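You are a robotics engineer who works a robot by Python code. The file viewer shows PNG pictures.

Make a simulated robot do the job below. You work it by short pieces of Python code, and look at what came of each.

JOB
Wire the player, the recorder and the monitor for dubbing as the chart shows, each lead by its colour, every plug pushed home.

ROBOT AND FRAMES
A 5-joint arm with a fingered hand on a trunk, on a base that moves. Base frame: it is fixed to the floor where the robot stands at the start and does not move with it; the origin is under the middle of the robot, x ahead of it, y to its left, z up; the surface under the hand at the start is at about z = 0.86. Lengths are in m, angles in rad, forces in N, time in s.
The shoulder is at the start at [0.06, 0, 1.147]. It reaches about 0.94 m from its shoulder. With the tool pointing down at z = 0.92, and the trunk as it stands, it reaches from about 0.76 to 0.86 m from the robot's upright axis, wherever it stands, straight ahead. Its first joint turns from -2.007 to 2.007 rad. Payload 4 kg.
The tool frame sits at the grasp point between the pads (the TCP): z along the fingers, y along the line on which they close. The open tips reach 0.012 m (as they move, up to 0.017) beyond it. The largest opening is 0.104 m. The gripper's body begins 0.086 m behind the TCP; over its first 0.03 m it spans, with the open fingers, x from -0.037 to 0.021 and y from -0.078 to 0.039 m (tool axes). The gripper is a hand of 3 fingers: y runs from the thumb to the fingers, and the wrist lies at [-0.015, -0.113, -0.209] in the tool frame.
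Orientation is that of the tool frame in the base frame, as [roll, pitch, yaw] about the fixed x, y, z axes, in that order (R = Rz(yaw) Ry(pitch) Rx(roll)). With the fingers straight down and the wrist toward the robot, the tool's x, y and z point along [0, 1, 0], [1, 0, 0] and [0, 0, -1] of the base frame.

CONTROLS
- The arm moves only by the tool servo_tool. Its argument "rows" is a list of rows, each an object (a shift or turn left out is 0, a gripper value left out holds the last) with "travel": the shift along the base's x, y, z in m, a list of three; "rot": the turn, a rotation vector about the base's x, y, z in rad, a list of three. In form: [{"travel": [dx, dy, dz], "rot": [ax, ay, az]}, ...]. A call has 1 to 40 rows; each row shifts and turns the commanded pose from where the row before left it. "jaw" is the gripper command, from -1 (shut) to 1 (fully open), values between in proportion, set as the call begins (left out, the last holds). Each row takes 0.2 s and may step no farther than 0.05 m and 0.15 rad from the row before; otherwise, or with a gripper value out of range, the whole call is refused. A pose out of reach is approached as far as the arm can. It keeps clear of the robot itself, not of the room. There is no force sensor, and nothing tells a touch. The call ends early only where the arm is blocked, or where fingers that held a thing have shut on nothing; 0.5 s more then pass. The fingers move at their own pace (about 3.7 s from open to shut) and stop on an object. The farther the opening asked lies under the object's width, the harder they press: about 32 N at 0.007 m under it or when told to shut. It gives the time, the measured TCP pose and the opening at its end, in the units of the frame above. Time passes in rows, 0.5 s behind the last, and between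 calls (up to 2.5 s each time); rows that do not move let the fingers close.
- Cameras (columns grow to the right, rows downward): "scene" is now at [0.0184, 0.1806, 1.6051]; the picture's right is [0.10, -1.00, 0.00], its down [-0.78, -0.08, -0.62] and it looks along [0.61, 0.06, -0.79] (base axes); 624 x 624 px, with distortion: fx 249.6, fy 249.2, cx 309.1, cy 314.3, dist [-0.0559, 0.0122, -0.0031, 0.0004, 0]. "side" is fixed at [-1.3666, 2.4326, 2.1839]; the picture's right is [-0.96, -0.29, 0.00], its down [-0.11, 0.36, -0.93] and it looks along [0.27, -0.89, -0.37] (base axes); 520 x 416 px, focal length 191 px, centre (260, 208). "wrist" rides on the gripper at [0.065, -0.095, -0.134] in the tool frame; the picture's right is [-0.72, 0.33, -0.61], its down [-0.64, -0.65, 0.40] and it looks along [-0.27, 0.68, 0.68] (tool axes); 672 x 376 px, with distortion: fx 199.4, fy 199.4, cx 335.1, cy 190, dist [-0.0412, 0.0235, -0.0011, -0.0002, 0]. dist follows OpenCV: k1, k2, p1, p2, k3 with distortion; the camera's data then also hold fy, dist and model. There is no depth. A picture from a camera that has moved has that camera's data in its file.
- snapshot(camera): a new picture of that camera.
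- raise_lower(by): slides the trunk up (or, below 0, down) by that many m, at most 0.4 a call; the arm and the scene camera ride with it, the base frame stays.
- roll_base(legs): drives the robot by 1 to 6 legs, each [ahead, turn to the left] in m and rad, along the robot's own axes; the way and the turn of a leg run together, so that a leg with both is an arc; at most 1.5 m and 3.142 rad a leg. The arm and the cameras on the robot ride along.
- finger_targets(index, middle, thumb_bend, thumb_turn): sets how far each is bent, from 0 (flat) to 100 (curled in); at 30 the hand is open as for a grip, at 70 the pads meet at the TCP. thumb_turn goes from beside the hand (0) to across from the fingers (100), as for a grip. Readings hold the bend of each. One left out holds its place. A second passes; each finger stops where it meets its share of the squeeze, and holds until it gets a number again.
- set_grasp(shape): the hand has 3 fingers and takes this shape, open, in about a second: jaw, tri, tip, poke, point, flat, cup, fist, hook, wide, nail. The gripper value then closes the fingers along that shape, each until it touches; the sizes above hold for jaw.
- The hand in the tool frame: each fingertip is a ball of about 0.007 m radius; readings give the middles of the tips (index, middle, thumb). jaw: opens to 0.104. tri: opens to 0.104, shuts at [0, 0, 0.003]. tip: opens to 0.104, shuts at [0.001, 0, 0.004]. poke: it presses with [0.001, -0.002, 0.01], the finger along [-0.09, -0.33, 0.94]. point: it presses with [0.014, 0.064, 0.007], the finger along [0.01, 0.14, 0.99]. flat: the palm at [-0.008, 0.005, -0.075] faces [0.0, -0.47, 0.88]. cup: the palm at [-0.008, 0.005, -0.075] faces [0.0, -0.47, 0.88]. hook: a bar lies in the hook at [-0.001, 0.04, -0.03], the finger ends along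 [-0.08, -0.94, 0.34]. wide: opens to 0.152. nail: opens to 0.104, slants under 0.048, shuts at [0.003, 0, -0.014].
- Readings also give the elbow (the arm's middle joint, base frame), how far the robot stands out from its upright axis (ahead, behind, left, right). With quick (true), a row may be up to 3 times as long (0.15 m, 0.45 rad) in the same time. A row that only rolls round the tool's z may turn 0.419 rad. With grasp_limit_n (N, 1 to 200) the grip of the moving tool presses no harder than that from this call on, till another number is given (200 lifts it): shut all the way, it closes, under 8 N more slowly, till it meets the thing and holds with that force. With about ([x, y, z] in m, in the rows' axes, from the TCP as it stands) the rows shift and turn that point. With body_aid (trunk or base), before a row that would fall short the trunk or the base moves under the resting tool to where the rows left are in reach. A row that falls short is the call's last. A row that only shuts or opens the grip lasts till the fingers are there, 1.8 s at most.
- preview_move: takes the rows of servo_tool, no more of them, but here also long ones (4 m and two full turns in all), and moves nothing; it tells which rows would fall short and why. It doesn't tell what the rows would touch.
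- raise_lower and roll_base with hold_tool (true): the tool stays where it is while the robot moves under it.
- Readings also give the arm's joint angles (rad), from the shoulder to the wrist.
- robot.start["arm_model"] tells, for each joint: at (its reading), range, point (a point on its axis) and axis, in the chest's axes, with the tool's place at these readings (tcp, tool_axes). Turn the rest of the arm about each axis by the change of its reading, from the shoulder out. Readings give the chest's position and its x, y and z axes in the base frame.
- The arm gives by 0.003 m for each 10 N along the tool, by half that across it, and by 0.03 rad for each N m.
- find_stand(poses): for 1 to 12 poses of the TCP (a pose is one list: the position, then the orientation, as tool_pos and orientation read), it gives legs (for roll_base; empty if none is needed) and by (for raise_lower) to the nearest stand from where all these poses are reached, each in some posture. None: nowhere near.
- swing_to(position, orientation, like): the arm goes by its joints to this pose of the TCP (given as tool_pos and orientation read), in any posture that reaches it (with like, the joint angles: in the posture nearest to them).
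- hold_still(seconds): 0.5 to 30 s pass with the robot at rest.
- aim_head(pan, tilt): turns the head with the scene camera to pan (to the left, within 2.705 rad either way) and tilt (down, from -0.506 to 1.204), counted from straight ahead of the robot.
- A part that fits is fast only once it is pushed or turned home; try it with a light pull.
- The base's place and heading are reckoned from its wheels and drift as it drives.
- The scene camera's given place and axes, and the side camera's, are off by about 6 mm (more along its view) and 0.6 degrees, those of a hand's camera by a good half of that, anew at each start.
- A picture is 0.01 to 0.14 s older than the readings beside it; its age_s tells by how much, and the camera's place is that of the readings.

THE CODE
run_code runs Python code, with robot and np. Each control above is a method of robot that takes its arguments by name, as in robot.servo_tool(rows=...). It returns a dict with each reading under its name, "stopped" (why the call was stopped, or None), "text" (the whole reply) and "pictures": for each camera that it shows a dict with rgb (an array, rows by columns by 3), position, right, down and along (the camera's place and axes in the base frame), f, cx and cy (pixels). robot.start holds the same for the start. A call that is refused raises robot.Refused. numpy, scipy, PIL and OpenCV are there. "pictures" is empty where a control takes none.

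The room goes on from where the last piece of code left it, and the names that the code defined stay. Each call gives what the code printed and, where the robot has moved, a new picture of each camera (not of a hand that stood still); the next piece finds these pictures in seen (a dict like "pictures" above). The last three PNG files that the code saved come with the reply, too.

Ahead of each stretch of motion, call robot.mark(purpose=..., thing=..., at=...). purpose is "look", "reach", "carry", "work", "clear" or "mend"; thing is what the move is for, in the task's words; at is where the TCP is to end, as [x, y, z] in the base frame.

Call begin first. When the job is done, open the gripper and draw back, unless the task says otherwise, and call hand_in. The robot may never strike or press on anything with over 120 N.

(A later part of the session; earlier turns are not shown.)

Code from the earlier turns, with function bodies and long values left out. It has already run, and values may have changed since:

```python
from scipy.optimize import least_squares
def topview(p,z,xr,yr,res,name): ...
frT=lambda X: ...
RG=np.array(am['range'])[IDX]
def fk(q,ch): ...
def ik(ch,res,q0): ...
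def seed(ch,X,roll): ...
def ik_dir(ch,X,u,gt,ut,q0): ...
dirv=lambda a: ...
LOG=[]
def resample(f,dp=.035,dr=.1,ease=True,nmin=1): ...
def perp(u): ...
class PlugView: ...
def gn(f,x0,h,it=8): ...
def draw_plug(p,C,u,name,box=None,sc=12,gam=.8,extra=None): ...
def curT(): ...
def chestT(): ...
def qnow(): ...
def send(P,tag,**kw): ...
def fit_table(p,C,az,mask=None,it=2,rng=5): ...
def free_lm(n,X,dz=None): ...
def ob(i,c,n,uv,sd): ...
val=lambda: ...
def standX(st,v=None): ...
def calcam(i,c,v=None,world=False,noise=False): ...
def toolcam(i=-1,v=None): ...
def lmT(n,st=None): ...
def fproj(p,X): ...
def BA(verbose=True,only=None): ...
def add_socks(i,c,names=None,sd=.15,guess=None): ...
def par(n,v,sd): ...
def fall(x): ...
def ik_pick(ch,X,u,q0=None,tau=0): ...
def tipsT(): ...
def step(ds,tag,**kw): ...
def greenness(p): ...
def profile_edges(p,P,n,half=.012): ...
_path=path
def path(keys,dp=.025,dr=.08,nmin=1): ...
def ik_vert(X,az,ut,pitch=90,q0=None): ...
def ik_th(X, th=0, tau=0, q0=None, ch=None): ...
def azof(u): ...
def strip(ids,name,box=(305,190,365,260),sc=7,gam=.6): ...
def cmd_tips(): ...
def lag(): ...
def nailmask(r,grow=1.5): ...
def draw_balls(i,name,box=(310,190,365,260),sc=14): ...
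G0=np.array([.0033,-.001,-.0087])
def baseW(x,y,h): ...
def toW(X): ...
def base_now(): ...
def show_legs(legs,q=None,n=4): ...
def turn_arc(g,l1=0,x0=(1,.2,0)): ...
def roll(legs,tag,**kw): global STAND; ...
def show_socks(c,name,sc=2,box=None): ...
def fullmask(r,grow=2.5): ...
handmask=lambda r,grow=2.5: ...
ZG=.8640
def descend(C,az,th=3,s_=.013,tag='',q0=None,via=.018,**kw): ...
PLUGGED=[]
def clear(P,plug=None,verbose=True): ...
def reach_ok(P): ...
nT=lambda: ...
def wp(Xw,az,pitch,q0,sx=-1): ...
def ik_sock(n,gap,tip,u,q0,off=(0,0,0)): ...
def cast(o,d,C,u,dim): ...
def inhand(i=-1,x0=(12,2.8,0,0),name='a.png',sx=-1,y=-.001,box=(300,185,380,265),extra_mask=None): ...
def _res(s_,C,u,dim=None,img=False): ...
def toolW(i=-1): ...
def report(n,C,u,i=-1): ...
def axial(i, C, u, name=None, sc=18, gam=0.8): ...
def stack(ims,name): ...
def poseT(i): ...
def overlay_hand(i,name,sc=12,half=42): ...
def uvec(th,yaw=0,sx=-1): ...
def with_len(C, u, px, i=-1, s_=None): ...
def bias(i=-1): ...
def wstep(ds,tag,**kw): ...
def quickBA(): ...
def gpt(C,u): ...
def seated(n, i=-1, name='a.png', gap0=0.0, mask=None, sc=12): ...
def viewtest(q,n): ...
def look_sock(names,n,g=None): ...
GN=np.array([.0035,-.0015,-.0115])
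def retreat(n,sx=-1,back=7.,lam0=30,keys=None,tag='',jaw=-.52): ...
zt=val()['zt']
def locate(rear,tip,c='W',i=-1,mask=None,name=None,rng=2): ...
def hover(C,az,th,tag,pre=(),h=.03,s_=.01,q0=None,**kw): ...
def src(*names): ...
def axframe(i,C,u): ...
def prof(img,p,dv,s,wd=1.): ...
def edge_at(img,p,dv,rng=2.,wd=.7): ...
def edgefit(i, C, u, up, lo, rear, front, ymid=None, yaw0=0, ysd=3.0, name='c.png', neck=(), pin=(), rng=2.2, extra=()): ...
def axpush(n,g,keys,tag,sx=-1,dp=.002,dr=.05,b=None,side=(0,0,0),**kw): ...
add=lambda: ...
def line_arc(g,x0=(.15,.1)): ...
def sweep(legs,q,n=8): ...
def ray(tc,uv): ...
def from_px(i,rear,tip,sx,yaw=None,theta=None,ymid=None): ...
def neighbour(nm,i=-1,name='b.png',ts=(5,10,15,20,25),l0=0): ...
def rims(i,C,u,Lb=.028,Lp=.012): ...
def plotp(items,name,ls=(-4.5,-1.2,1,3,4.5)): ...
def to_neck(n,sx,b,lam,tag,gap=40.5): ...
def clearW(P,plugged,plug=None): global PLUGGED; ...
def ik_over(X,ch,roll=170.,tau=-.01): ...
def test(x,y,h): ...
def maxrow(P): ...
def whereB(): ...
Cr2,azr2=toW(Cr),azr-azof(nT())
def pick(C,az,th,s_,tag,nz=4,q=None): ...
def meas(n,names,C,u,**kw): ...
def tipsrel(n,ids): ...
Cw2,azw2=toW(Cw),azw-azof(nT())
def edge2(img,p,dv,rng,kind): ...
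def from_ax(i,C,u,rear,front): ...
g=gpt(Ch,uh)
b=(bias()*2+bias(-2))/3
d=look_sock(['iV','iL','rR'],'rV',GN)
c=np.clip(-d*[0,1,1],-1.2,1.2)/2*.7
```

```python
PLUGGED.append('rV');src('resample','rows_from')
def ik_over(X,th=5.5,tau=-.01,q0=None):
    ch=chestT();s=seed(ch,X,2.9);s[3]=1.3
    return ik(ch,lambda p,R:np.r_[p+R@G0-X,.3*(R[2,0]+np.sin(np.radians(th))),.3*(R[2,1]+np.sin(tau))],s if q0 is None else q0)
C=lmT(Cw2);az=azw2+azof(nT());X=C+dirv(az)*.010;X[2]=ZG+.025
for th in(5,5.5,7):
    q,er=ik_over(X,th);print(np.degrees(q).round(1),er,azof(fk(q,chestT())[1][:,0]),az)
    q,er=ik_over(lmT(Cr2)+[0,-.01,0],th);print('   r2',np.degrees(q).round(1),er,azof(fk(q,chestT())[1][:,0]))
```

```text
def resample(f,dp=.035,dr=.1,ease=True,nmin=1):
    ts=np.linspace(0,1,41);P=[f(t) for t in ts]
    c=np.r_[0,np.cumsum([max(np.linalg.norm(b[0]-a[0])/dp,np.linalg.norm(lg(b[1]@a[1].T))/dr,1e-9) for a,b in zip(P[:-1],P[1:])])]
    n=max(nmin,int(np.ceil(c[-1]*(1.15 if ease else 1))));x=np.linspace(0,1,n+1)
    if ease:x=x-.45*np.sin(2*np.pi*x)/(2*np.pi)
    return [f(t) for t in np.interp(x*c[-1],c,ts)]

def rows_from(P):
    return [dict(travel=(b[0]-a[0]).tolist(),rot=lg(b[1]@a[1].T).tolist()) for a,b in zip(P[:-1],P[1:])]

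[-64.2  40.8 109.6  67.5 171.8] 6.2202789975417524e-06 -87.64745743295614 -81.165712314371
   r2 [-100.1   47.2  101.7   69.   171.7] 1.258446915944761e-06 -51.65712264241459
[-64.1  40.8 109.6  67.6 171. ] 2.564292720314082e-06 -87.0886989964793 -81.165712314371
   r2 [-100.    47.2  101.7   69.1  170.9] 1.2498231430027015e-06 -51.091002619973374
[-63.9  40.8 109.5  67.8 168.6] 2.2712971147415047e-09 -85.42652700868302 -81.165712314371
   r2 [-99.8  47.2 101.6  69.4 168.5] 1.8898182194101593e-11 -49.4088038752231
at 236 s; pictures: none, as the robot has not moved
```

```python
def wpr(Xw,pitch,roll,q0):
    ch=chestT();X=lmT(Xw)
    def rs(q):
        p,R=fk(q,ch);return np.r_[p+R@G0-X,.3*(q[1:4].sum()-np.radians(90+pitch)),.3*(q[4]-np.radians(roll))]
    o=least_squares(rs,q0,bounds=(RG[:,0],RG[:,1]));assert np.linalg.norm(o.fun)<1e-4;return o.x
def upath(keys,dp,dr):
    global resample
    keep=resample;resample=lambda f,dp,dr,nmin=1:keep(f,dp,dr,False,nmin)
    try:return path(keys,dp,dr)
    finally:resample=keep
p,R=curT();X0=p+R@G0;lx=lag()[0]*1e-3*nT()
qa,_=ik_dir(chestT(),X0-R[:,2]*.014+[0,0,.012],nT(),G0,uvec(31,0,-1),qnow())
qb=wpr([.755,.195,.955],68,-55,qa);qc=wpr([.665,.07,.96],92,65,qb);qd=wpr([.61,-.018,.92],120,152,qc);qe,er=ik_over(X,6)
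Pa=path([qa],dp=.012,dr=.08);Pb=upath([qa,qb,qc,qd,qe],.035,.142)
P=[(Pb[0][0]-lx,Pb[0][1]),(Pb[0][0]-lx*.3,Pb[0][1])]+[Pb[0]]*2+[Pa[1]]+Pb[1:]
print(len(P),maxrow(P),clear(P[2:]),reach_ok(P));print(np.array([toW(p+R@G0) for p,R in P])[[0,1,2,3,4,5,6,7,8,-4,-3,-2,-1]])
```

```text
clear {'player': (57, 2, 11), 'rec': (21, 0, 5), 'table': (27, 0, 1), 'rV': (-1, 0, 7)}
41 (np.float64(0.025066304683760334), np.float64(0.1436124867642418)) -0.0005116673724766523 True
[[ 0.7902  0.1972  0.8973]
 [ 0.7856  0.1972  0.8973]
 [ 0.7837  0.1972  0.8973]
 [ 0.7837  0.1972  0.8973]
 [ 0.7816  0.1987  0.9033]
 [ 0.7729  0.2024  0.9268]
 [ 0.7668  0.2004  0.9409]
 [ 0.7617  0.1982  0.9498]
 [ 0.7565  0.1957  0.9546]
 [ 0.6118 -0.0149  0.9235]
 [ 0.6084 -0.0207  0.9161]
 [ 0.6051 -0.0262  0.9049]
 [ 0.6024 -0.0307  0.889 ]]
at 236 s; pictures: scene, wrist, side
```

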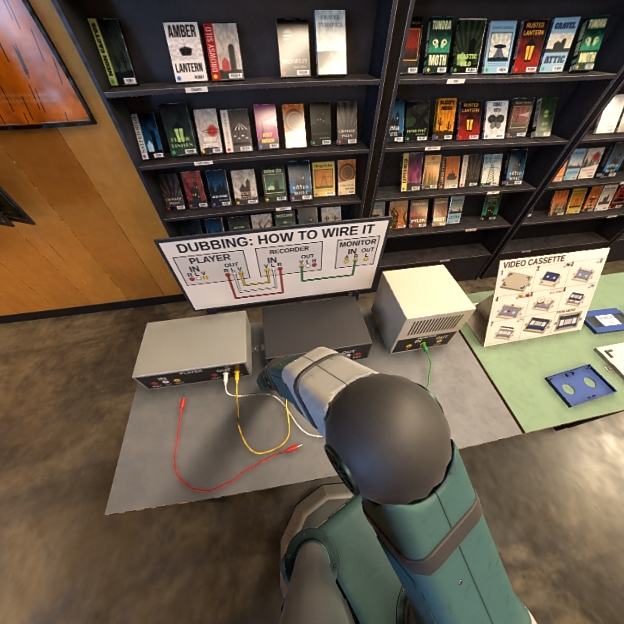

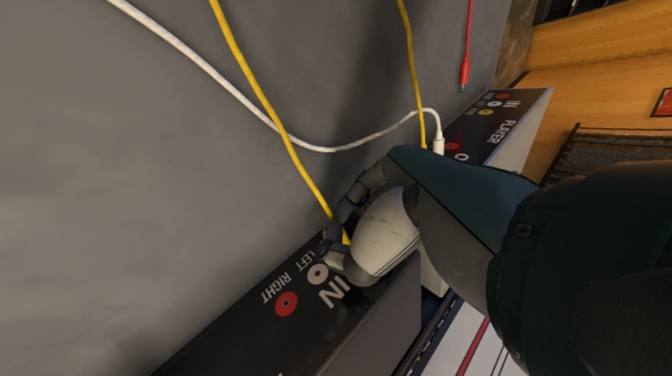

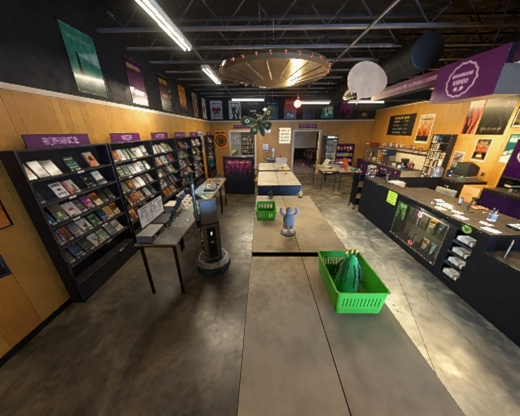

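```python
robot.mark(purpose='clear',thing='yellow plug in recorder IN VIDEO',at=frT(P[6][0]).tolist())
send(P[:5]+[((P[4][0]+P[5][0])/2,Pa[2][1])]+P[5:7],'y2 clear',jaw=-.52,grasp_limit_n=20)
Pb=upath([qb,qc,qd,qe],.03,.135);print(len(Pb),maxrow(Pb));assert clear(Pb)>.01 and reach_ok(Pb)
robot.mark(purpose='reach',thing='white lead, second plug',at=frT(Pb[-1][0]-[0,0,.025]).tolist())
send(Pb,'w2 hover');print(lag())
w=calcam(-1,'W');draw_plug(w,C,dirv(az),'a.png');topview(calcam(-1,'S',None,True,True),zt+.003,(.49,.82),(-.1,.55),.0005,'b.png')
```

```text
y2 clear t 238.1 stop None tcp [0.648, 0.3853, 0.934] w 0.0252 tips [[0.0018, 0.02, -0.0138], [-0.0083, -0.0042, -0.0475], [0.002, -0.0214, -0.0146]] bend [71.0, 93.0, 50.0, 100.0] q [-90.8  33.5 107.2  13.9 -72.2] base [0.1694, 0.0972, -0.885] chz 1.147
  n 7 T [0.7335 0.1727 0.9359] err mm [0.61 1.8  1.05] deg [ 0.45 -0.45  0.1 ]
37 (np.float64(0.016193809703501837), np.float64(0.13489272997534094))
clear {'rec': (30, 1, 5), 'table': (27, 36, 0), 'rV': (35, 0, 0)}
w2 hover t 245.8 stop None tcp [0.5435, 0.121, 0.8792] w 0.0252 tips [[0.0018, 0.02, -0.0138], [-0.0083, -0.0042, -0.0475], [0.002, -0.0214, -0.0146]] bend [71.0, 93.0, 50.0, 100.0] q [-63.7  40.9 109.6  67.4 170.3] base [0.1694, 0.0972, -0.885] chz 1.147
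  n 36 T [ 0.5553 -0.0468  0.8802] err mm [ 0.42 -1.06 -1.11] deg [-0.09 -0.   -0.37]
[0.97 0.72 0.58]
at 246 s; pictures: scene, wrist, side, a.png, b.png
```

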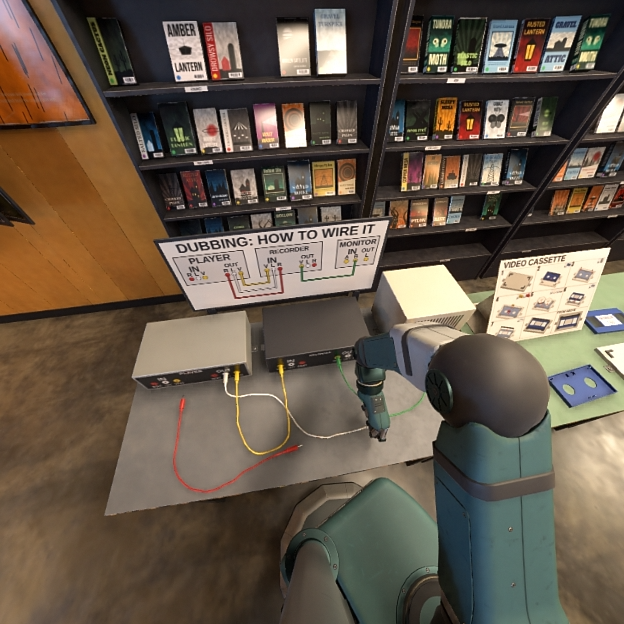

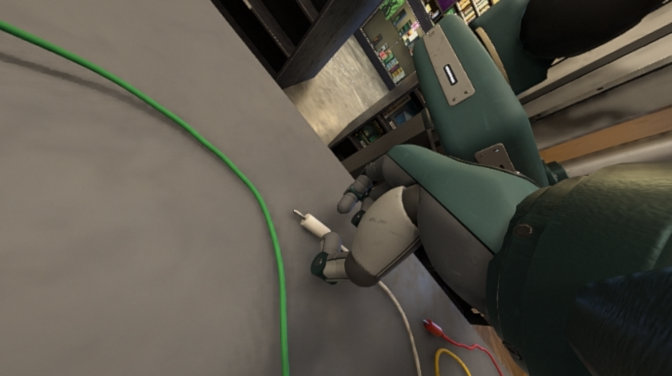

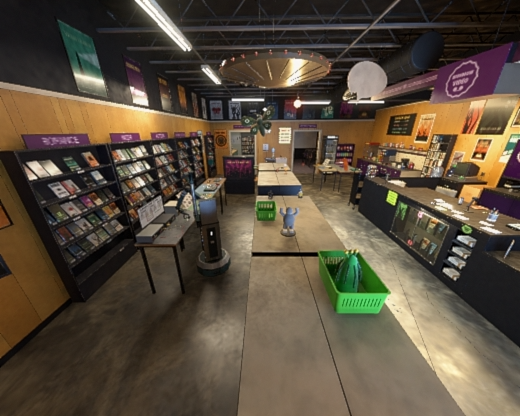

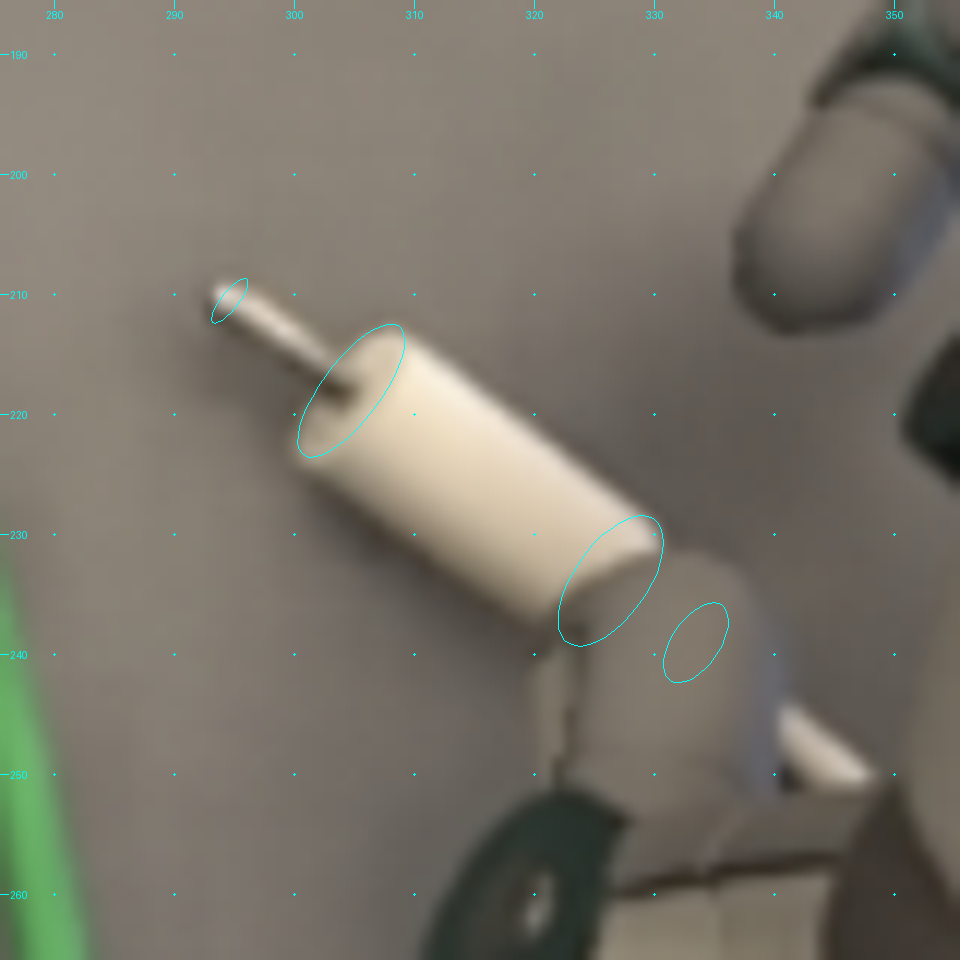

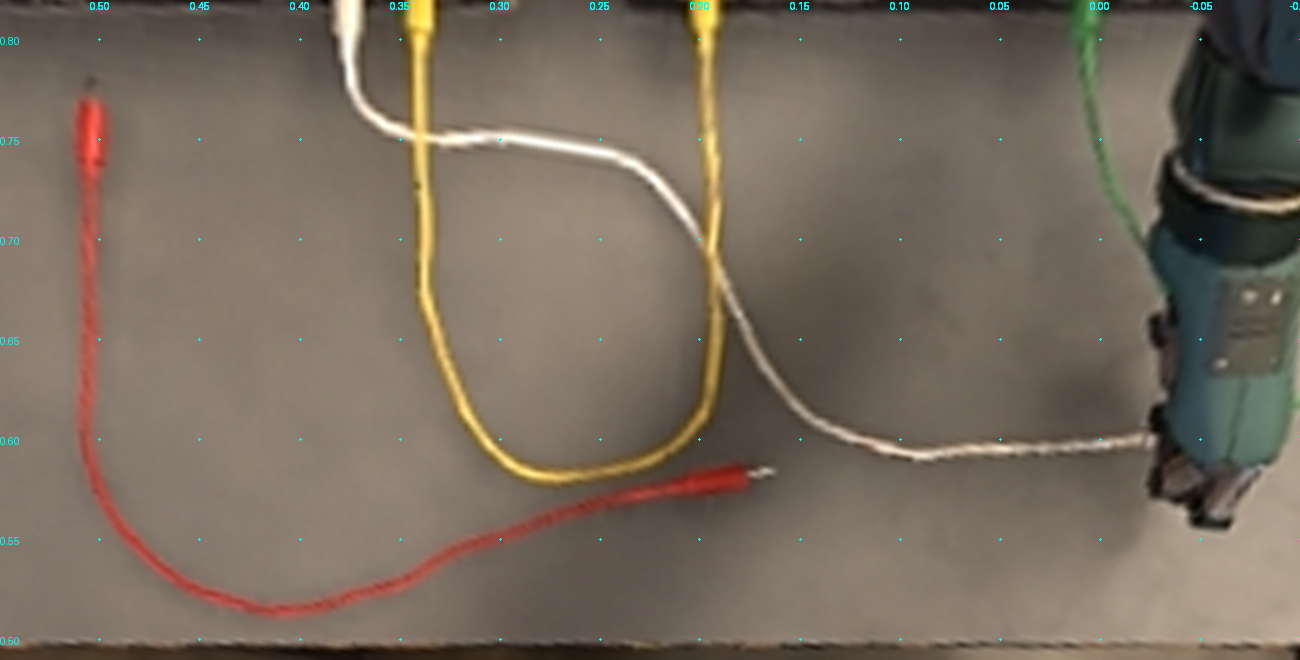

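```python
X=C+dirv(az)*.0095;X[2]=ZG;qa,e1=ik_over(X+[0,0,.012],5.7,q0=qnow());qb,e2=ik_over(X,5.6,q0=qa);assert e1+e2<1e-4;print(np.degrees(qb))
pick(C,az,5.6,.0095,'w2',nz=5,q=[qa,qb]);strip([-2,-1],'a.png',box=(295,185,365,255),sc=9)
```

```text
[-64.001   44.0499 109.4875  64.3996 170.8513]
w2 down t 246.9 stop None tcp [0.5396, 0.1205, 0.8539] w 0.0252 tips [[0.0018, 0.02, -0.0138], [-0.0083, -0.0042, -0.0475], [0.002, -0.0214, -0.0146]] bend [71.0, 93.0, 50.0, 100.0] q [-63.9  44.1 109.5  64.2 170.2] base [0.1694, 0.0972, -0.885] chz 1.147
  n 3 T [ 0.5517 -0.0455  0.8553] err mm [-0.02  0.51 -0.38] deg [ 0.34 -0.12  0.5 ]
off [ 0.  -0.5  0.4]
w2 shut t 248.6 stop None tcp [0.54, 0.1207, 0.8536] w 0.0062 tips [[0.0035, 0.0095, -0.0127], [-0.0085, -0.0039, -0.053], [0.002, -0.0129, -0.0153]] bend [75.0, 97.0, 50.0, 100.0] q [-63.9  44.1 109.5  64.2 170.3] base [0.1694, 0.0972, -0.885] chz 1.147
  T [ 0.5521 -0.0454  0.8549] moved mm [ 0.38  0.04 -0.36] deg [-0.02 -0.02  0.01]
[0.66 0.93 1.36]
at 249 s; pictures: scene, wrist, side, a.png
```

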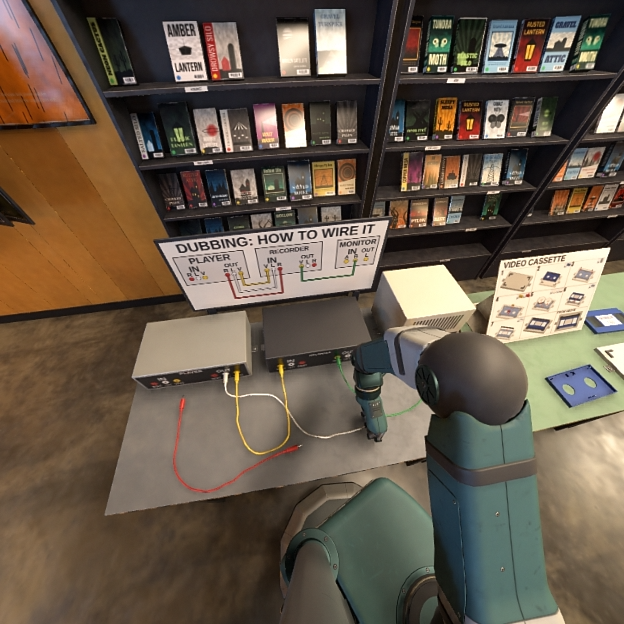

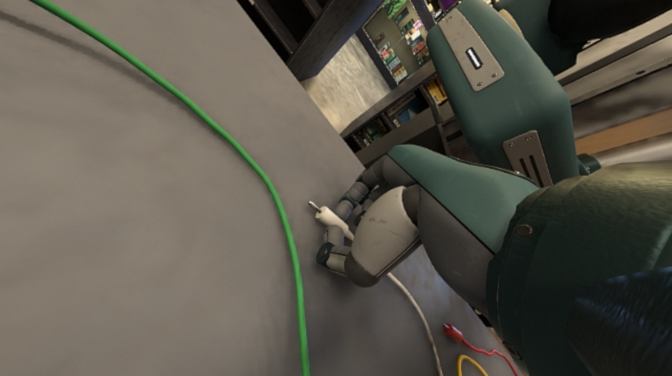

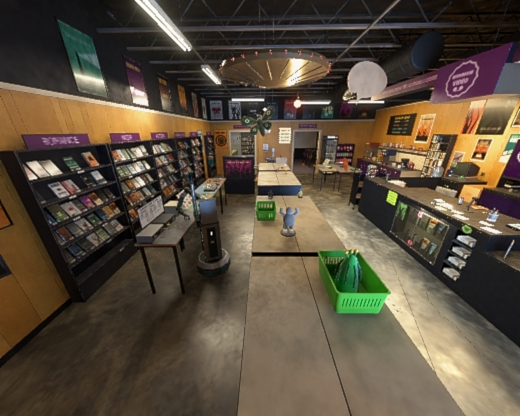

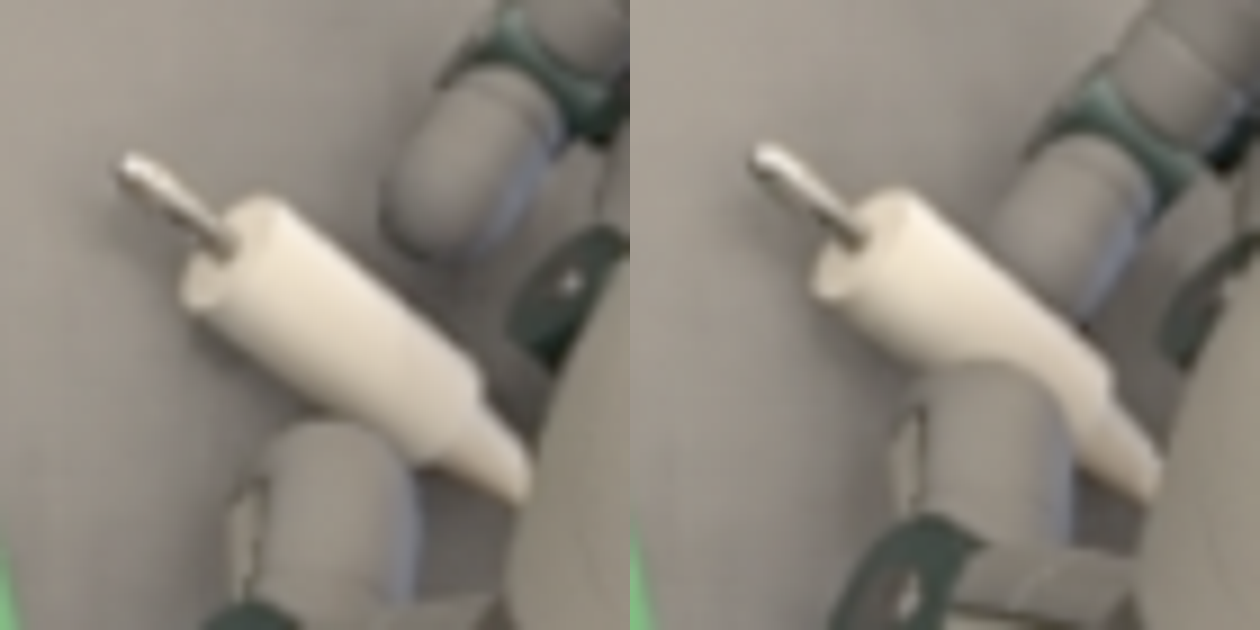

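```python
p,R=curT();X=p+R@G0;q0=qnow();pit=np.degrees(q0[1:4].sum())-90
uh=uvec(-5.6,-3,1);Ch=np.array([.0035,-.0012,-.0116])-uh*.0095;tip=Ch+uh*.04
q1=wpr(toW(X)+[0,0,.018],pit,np.degrees(q0[4]),q0)
q2=wp([.635,-.025,.925],-68,110,q1,1);q3=wp([.715,.025,.96],-20,88,q2,1);q4=wp([.748,.10,.94],20,84,q3,1);q5=wp([.757,.15,.91],12,84,q4,1)
q6=ik_sock('rL',.012,tip,uvec(1,0,1),q5)
for q in(q1,q2,q3,q4,q5,q6):
    p_,R_=fk(q,chestT());print(np.degrees(q).round(1),'plug pitch',np.degrees(np.arcsin((R_@uh)[2])).round(1),round(azof(R_@uh)-azof(nT()),1),toW(p_+R_@G0))
P=path([q1,q2,q3,q4,q5,q6],dp=.019,dr=.10);print(len(P),maxrow(P));assert clear(P,1)>.006 and reach_ok(P)
robot.mark(purpose='carry',thing='white lead, second plug, to recorder IN LEFT',at=frT(P[-1][0]).tolist())
send(P,'w2 carry',jaw=-1,grasp_limit_n=7);stack([axial(-3,Ch,uh),axial(-2,Ch,uh),axial(-1,Ch,uh)],'a.png');print(lag());sh=neighbour('rV',ts=(5,10,15))
```

```text
[-64.1  41.5 110.2  66.1 170.3] plug pitch -0.3 -81.3 [ 0.6026 -0.0297  0.8812]
[-63.4  28.2 118.9  52.9 154. ] plug pitch -2.4 -67.0 [ 0.635 -0.025  0.925]
[-67.   23.5 118.6  35.9 110.9] plug pitch 8.1 -21.1 [0.715 0.025 0.96 ]
[-74.3  31.3 109.8  32.9  78.3] plug pitch 12.2 19.1 [0.748 0.1   0.94 ]
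[-80.1  36.7 106.7  30.6  92. ] plug pitch 12.3 11.0 [0.757 0.15  0.91 ]
[-81.9  42.1  99.1  38.  106.5] plug pitch 7.1 -1.6 [0.7716 0.1653 0.8936]
33 (np.float64(0.01702321013351519), np.float64(0.12258670492870002))
clear {'rec': (13, 32, 23), 'table': (-1, 0, 23), 'oV': (47, 22, 2), 'rV': (15, 32, 7)}
w2 carry t 255.3 stop None tcp [0.6499, 0.3523, 0.8837] w 0.0063 tips [[0.0032, 0.0084, -0.0132], [-0.0083, -0.0027, -0.0589], [0.002, -0.0129, -0.0153]] bend [75.0, 100.0, 50.0, 100.0] q [-81.8  42.   99.3  38.  106.8] base [0.1694, 0.0972, -0.885] chz 1.147
  n 32 T [0.7247 0.1422 0.8865] err mm [-2.15 -1.02  0.45] deg [-0.3   0.11 -0.28]
-3 model length px 29.82 a [343.112  230.4453] d [-0.7643 -0.6448]
-2 model length px 29.82 a [343.112  230.4453] d [-0.7643 -0.6448]
-1 model length px 29.82 a [343.112  230.4453] d [-0.7643 -0.6448]
[-0.92  0.88  1.83]
rV edges [[0.35, 0.65], [0.3, 0.65], [0.15, 0.6]] => hand bias mm [0.   0.35 0.08]
-1 model length px 35.55 a [295.3114 247.621 ] d [-0.8203 -0.572 ]
at 255 s; pictures: scene, wrist, side, a.png, b.png
```

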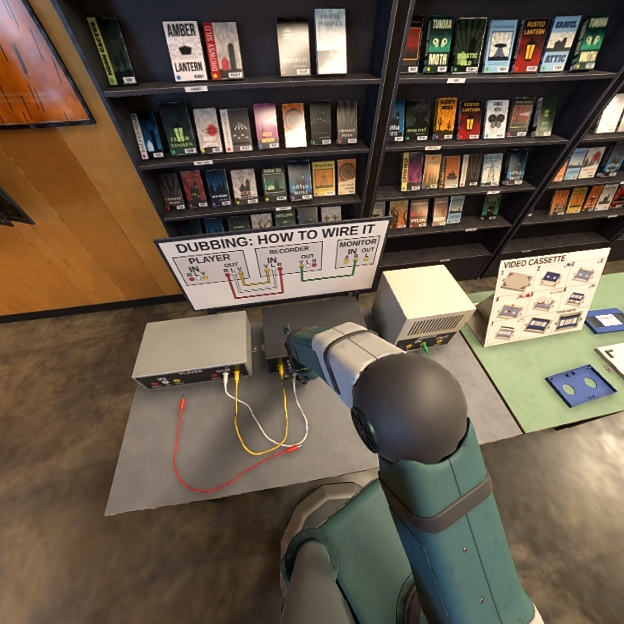

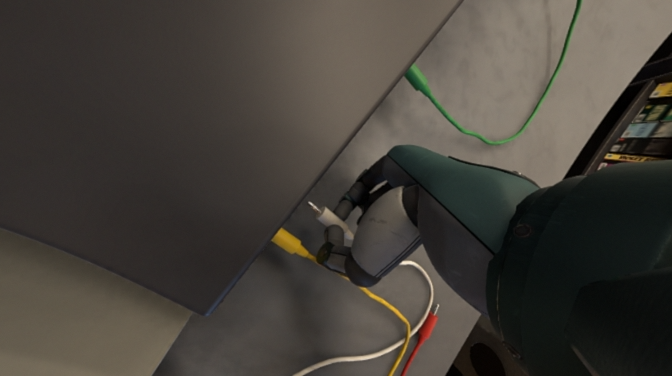

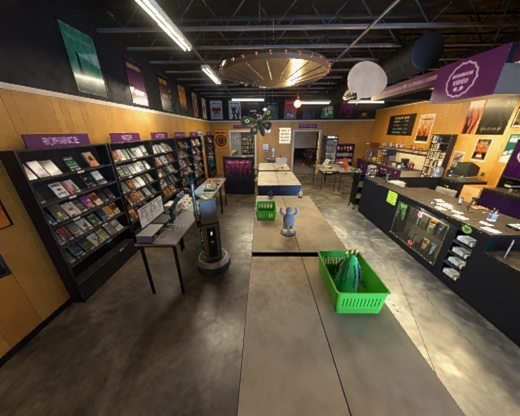

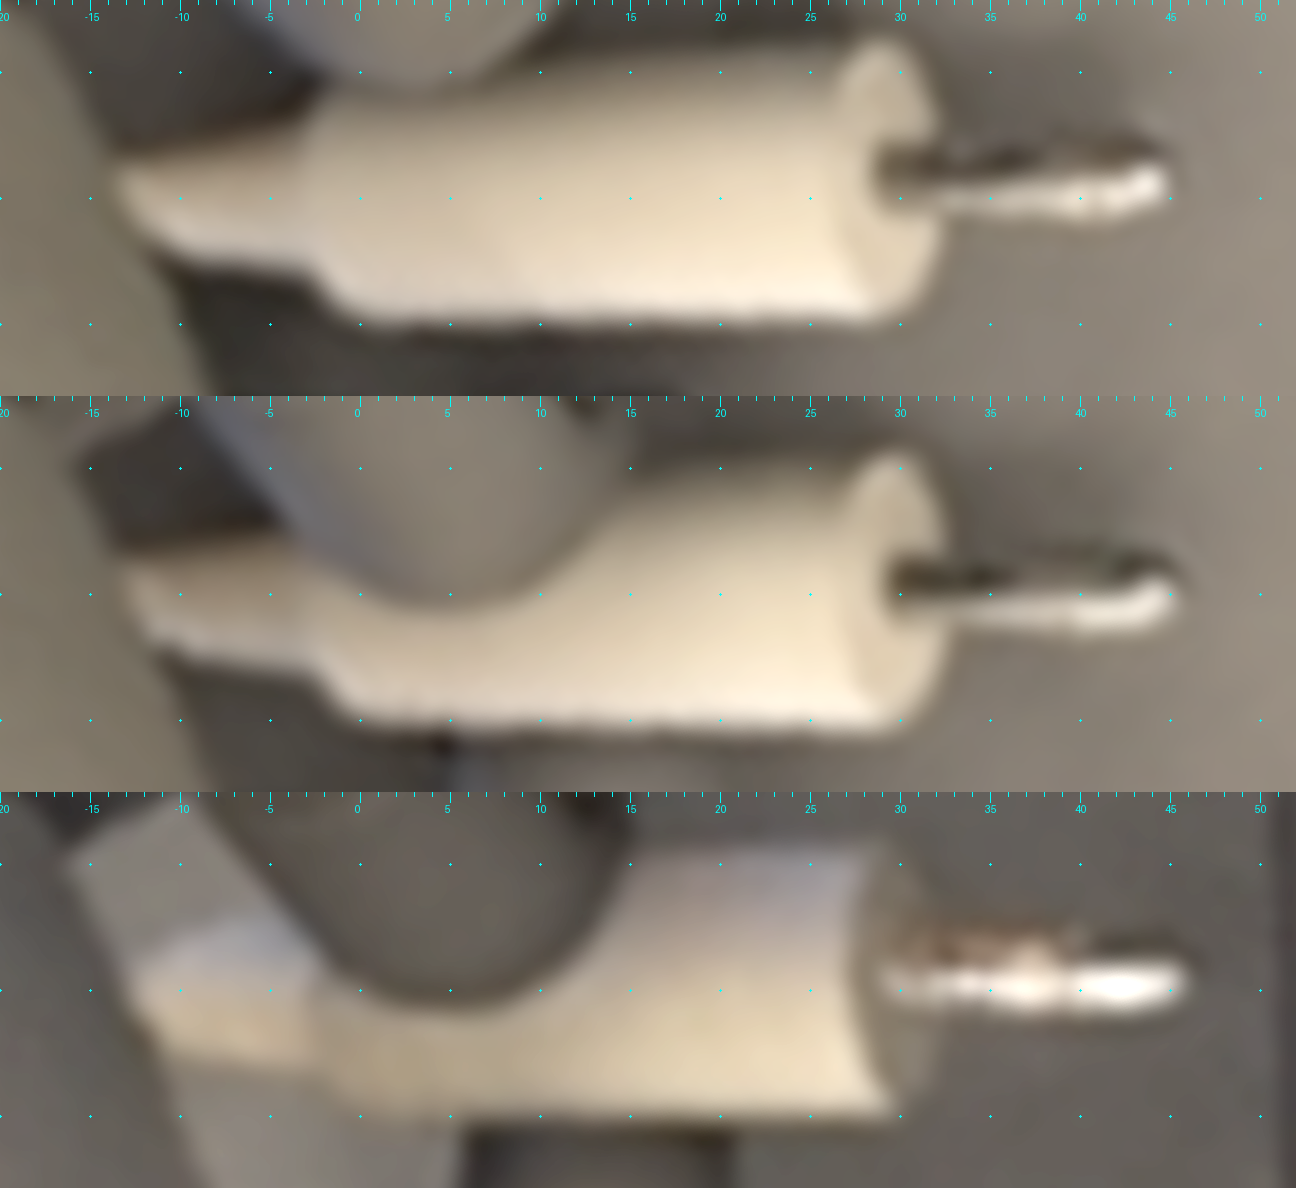

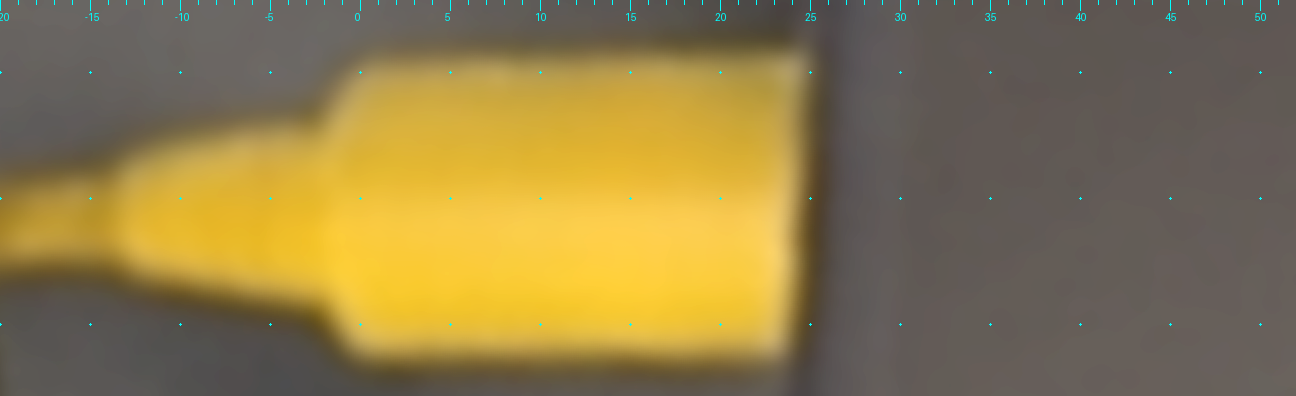

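```python
N=len(LOG)-1;tc,a,d,n=axframe(N,Ch,uh)
c6,u6=from_px(N-2,a+d*0.0-n*.5,a+d*44.6-n*1.3,1,theta=-5.9);p,R=toolW(N-2);print('down',rims(N-2,c6,u6).round(2),(p+R@c6)[2],np.degrees(np.arcsin((R@u6)[2])),azof(R@u6),azw2)
c7,u7=from_px(N-1,a+d*0.1-n*.1,a+d*45.2-n*.3,1,theta=-5.9);p,R=toolW(N-1);print('shut',rims(N-1,c7,u7).round(2),(p+R@c7)[2],np.degrees(np.arcsin((R@u7)[2])),azof(R@u7))
for yw in(-1,-3,-5):
    c8,u8=from_px(N,a+d*0.5-n*.3,a+d*45.7-n*.9,1,yaw=yw);print('now',rims(N,c8,u8).round(2));report('rL',c8,u8)
plotp([(N-2,Ch,uh,-1),(N-1,Ch,uh,-.2),(N,Ch,uh,-.7)],'a.png',ls=(-3.3,-1.2,1,3.3,2))
```

```text
[ 9.82 -9.37 -5.89 -3.84] [-0.7  -0.51  0.72  0.26  0.06]
down [30.02 16.81  5.66] 0.864259548152662 -0.07172016467309347 -80.41969870626421 -78.92109664297999
[  8.79 -11.42  -5.89  -3.18] [-0.56 -0.42  0.58  0.22  0.05]
shut [30.61 17.03  5.62] 0.8659237756072627 -0.043991375505471074 -81.07133283689355
[  8.46 -11.72  -1.94  -1.  ] [ 0.01  0.02 -0.01 -0.01 -0.  ]
now [31.88 16.66  4.47]
tip - socket mm [-12.89  -0.53  -1.28] yaw -1.2 pitch 2.9 | by readings [-12.89  -0.53  -1.28]
[  8.26 -11.93  -3.91  -2.99] [-0.13 -0.37  0.15  0.26  0.03]
now [31.25 16.98  5.19]
tip - socket mm [-12.8   -0.43   0.42] yaw -0.8 pitch 5.6 | by readings [-12.8   -0.43   0.42]
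[  8.   -12.2   -5.71  -4.99] [-0.26 -0.83  0.3   0.57  0.07]
now [30.59 17.25  5.87]
tip - socket mm [-12.72  -0.31   2.12] yaw -0.3 pitch 8.3 | by readings [-12.72  -0.31   2.12]
at 255 s; pictures: a.png
```

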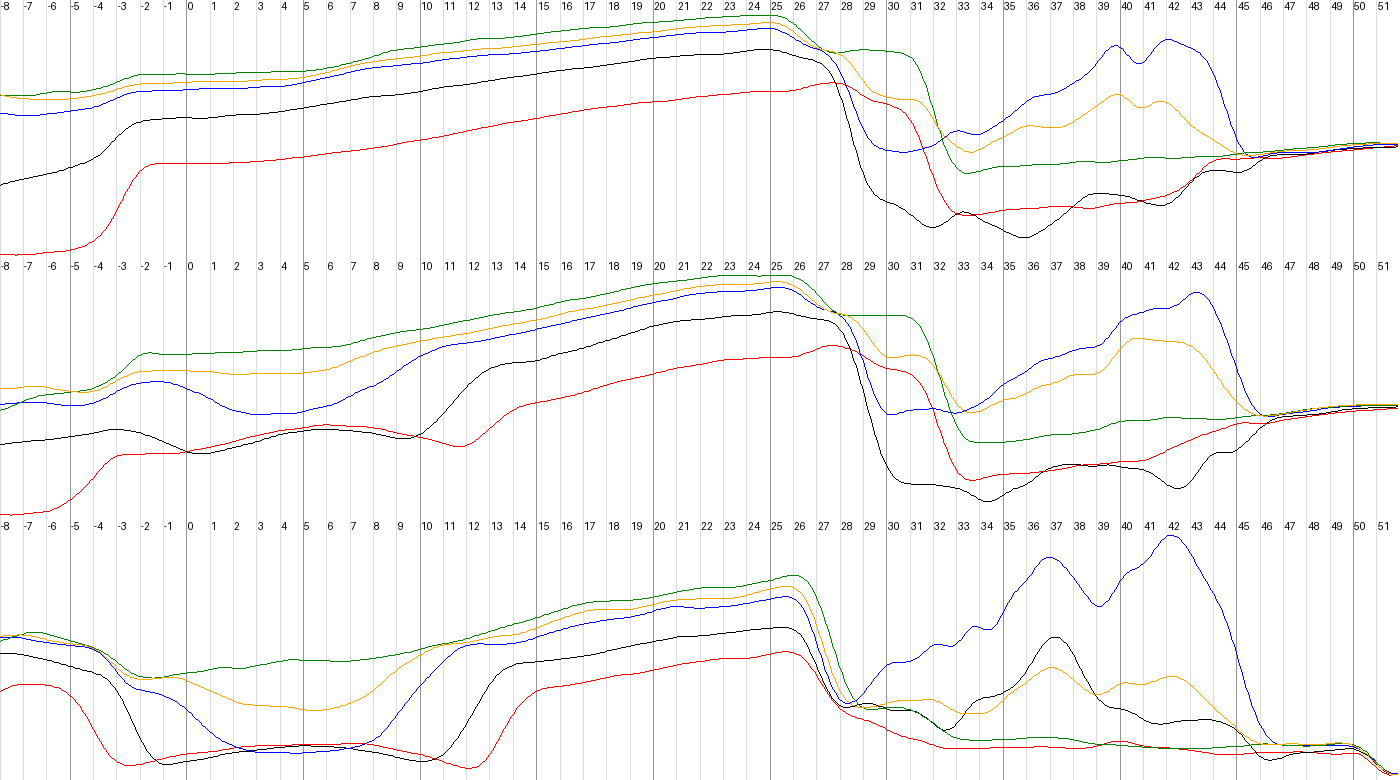

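```python
Ch,uh=from_px(N,a+d*0.5-n*.3,a+d*45.7-n*.9,1,yaw=-4);tip=Ch+uh*.04;b=np.array([0,.0003,-.0005])
qa=ik_sock('rL',.007,tip,uvec(1.5,-1,1),qnow(),off=-b);qb=ik_sock('rL',.0025,tip,uvec(2,-1.5,1),qa,off=-b)
P=_path([qa,qb],.004,.05,tip,1);print(np.degrees(qb),len(P));assert clear(P)>.003 and reach_ok(P)
send(P,'w2 near');print(lag());report('rL',Ch,uh);sh=neighbour('rV',ts=(6,9,12));stack([axial(-2,Ch,uh),axial(-1,Ch,uh)],'a.png')
```

```text
[  8.14 -12.05  -4.83  -3.99] [-0.2  -0.59  0.23  0.41  0.05]
[-81.7519  42.9483  97.3649  38.9451 108.0936] 5
clear {'rec': (17, 4, 16), 'table': (22, 4, 1), 'rV': (14, 4, 7)}
w2 near t 256.5 stop None tcp [0.6606, 0.3552, 0.8835] w 0.0063 tips [[0.0032, 0.0084, -0.0132], [-0.0083, -0.0027, -0.0589], [0.002, -0.0129, -0.0153]] bend [75.0, 100.0, 50.0, 100.0] q [-81.6  43.3  96.9  39.1 107.7] base [0.1694, 0.0972, -0.885] chz 1.147
  n 4 T [0.7342 0.1429 0.8844] err mm [-0.99  0.05 -1.34] deg [-0.13  0.    0.29]
[-1.81  0.95  0.34]
tip - socket mm [-3.44 -0.07 -0.82] yaw -1.8 pitch 6.9 | by readings [-3.44 -0.07 -0.82]
rV edges [[-0.55, -0.3], [-0.55, -0.2], [-0.75, -0.25]] => hand bias mm [ 0.   -0.32 -0.07]
-1 model length px 34.83 a [306.1623 254.5038] d [-0.8339 -0.5519]
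-2 model length px 30.11 a [342.3414 229.7605] d [-0.7803 -0.6254]
-1 model length px 30.11 a [342.3414 229.7605] d [-0.7803 -0.6254]
at 257 s; pictures: scene, wrist, side, b.png, a.png
```

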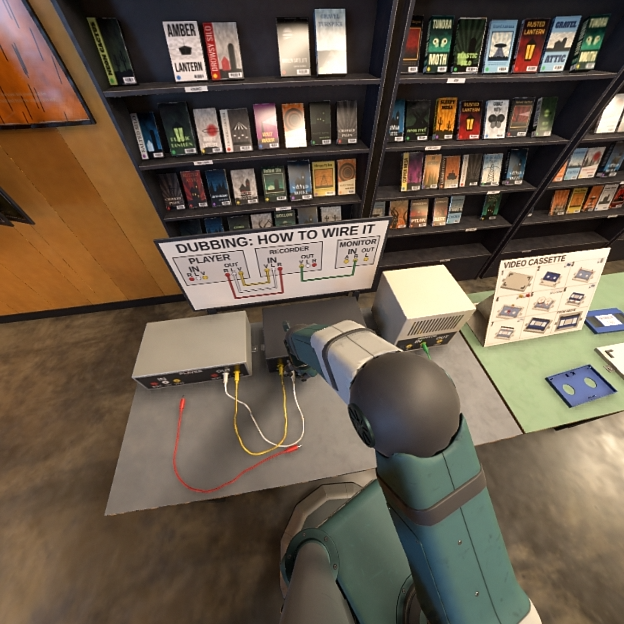

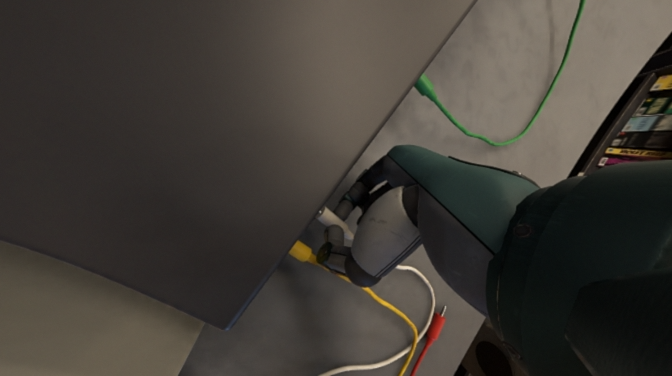

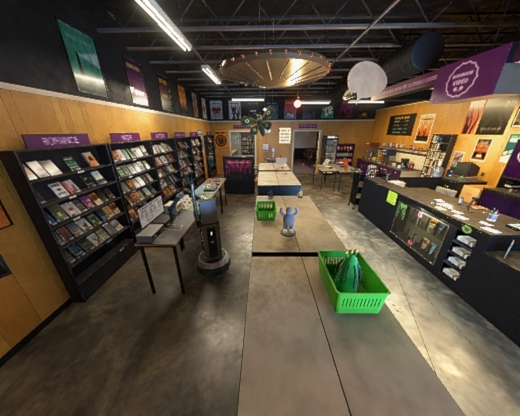

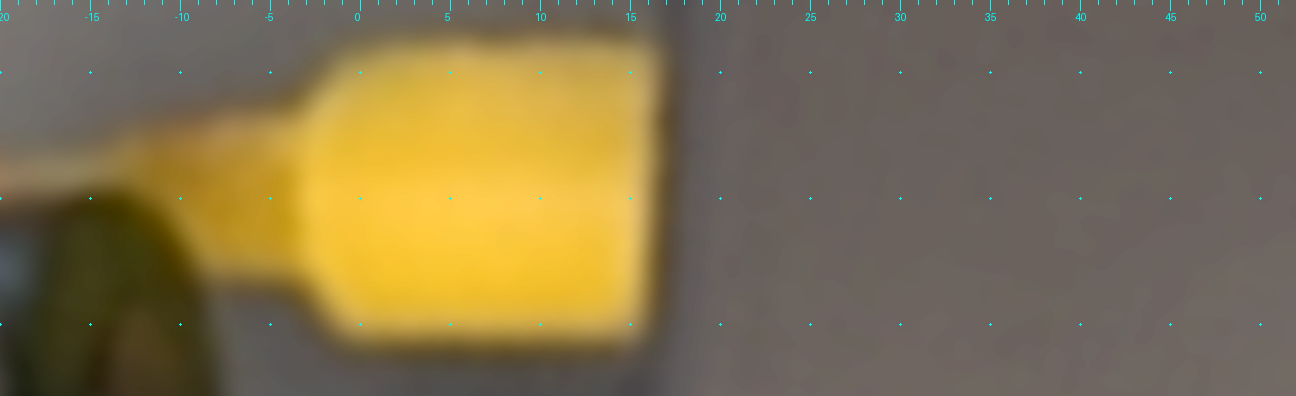

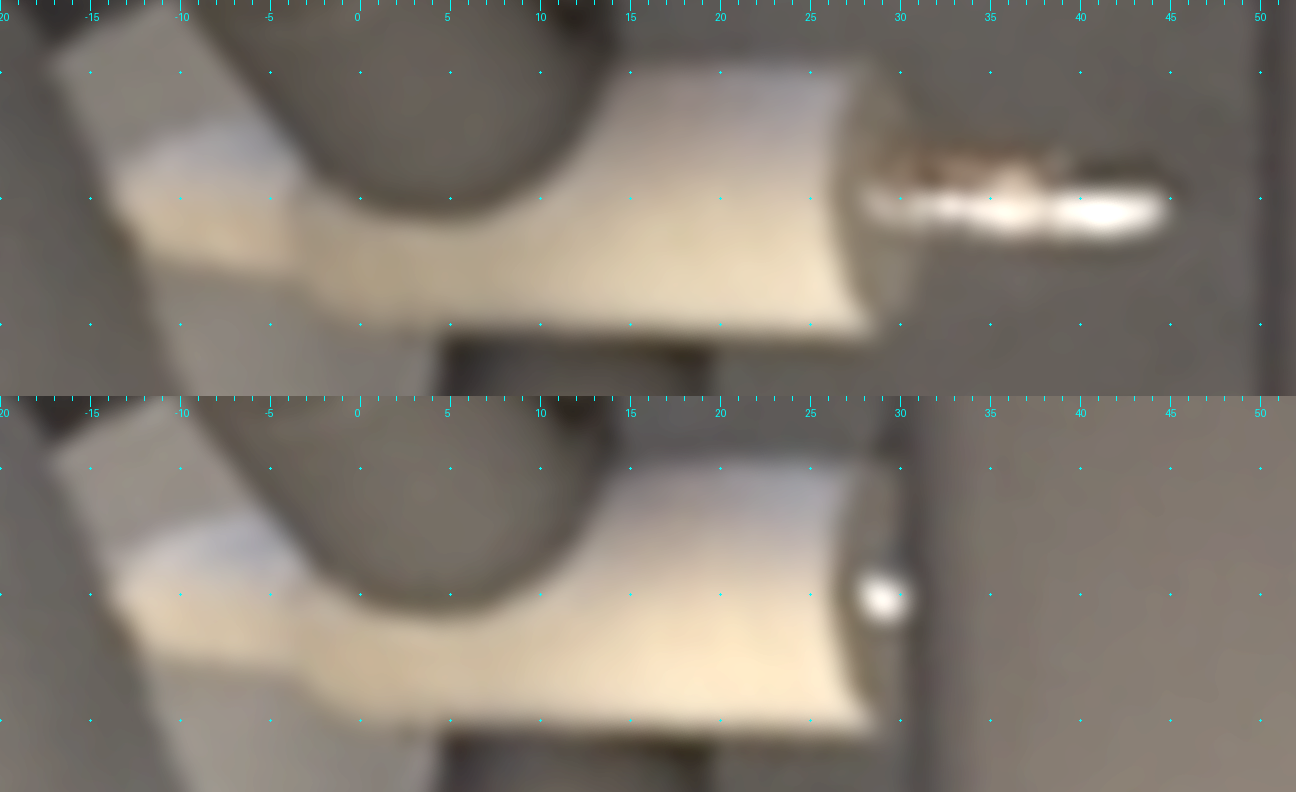

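```python
robot.mark(purpose='work',thing='white plug into recorder IN LEFT',at=frT(curT()[0]+nT()*.014).tolist())
wstep([[.8,.3,.8],[1.2,0,.2],[1.6,0,.1],[1.8,0,.2],[1.8,0,.2]],'w2 start');print(lag());report('rL',Ch,uh)
sh=neighbour('rV',ts=(5,7,9));stack([axial(-2,Ch,uh),axial(-1,Ch,uh)],'a.png')
```

```text
w2 start t 257.9 stop None tcp [0.6645, 0.357, 0.8845] w 0.0063 tips [[0.0032, 0.0084, -0.0132], [-0.0083, -0.0027, -0.0589], [0.002, -0.0129, -0.0153]] bend [75.0, 100.0, 50.0, 100.0] q [-81.5  43.9  95.5  39.9 107.6] base [0.1694, 0.0972, -0.885] chz 1.147
  T [0.7416 0.1434 0.8852] moved mm [7.37 0.44 0.86] deg [ 0.   -0.04  0.01]
[-1.6   1.33 -0.2 ]
tip - socket mm [3.89 0.66 0.06] yaw -1.8 pitch 7.0 | by readings [3.89 0.66 0.06]
rV edges [[-0.55, -0.45], [-0.6, -0.45], [-0.7, -0.45]] => hand bias mm [-0.   -0.4  -0.09]
-1 model length px 33.81 a [313.6951 258.0669] d [-0.8334 -0.5527]
-2 model length px 30.11 a [342.3414 229.7605] d [-0.7803 -0.6254]
-1 model length px 30.11 a [342.3414 229.7605] d [-0.7803 -0.6254]
at 258 s; pictures: scene, wrist, side, b.png, a.png
```

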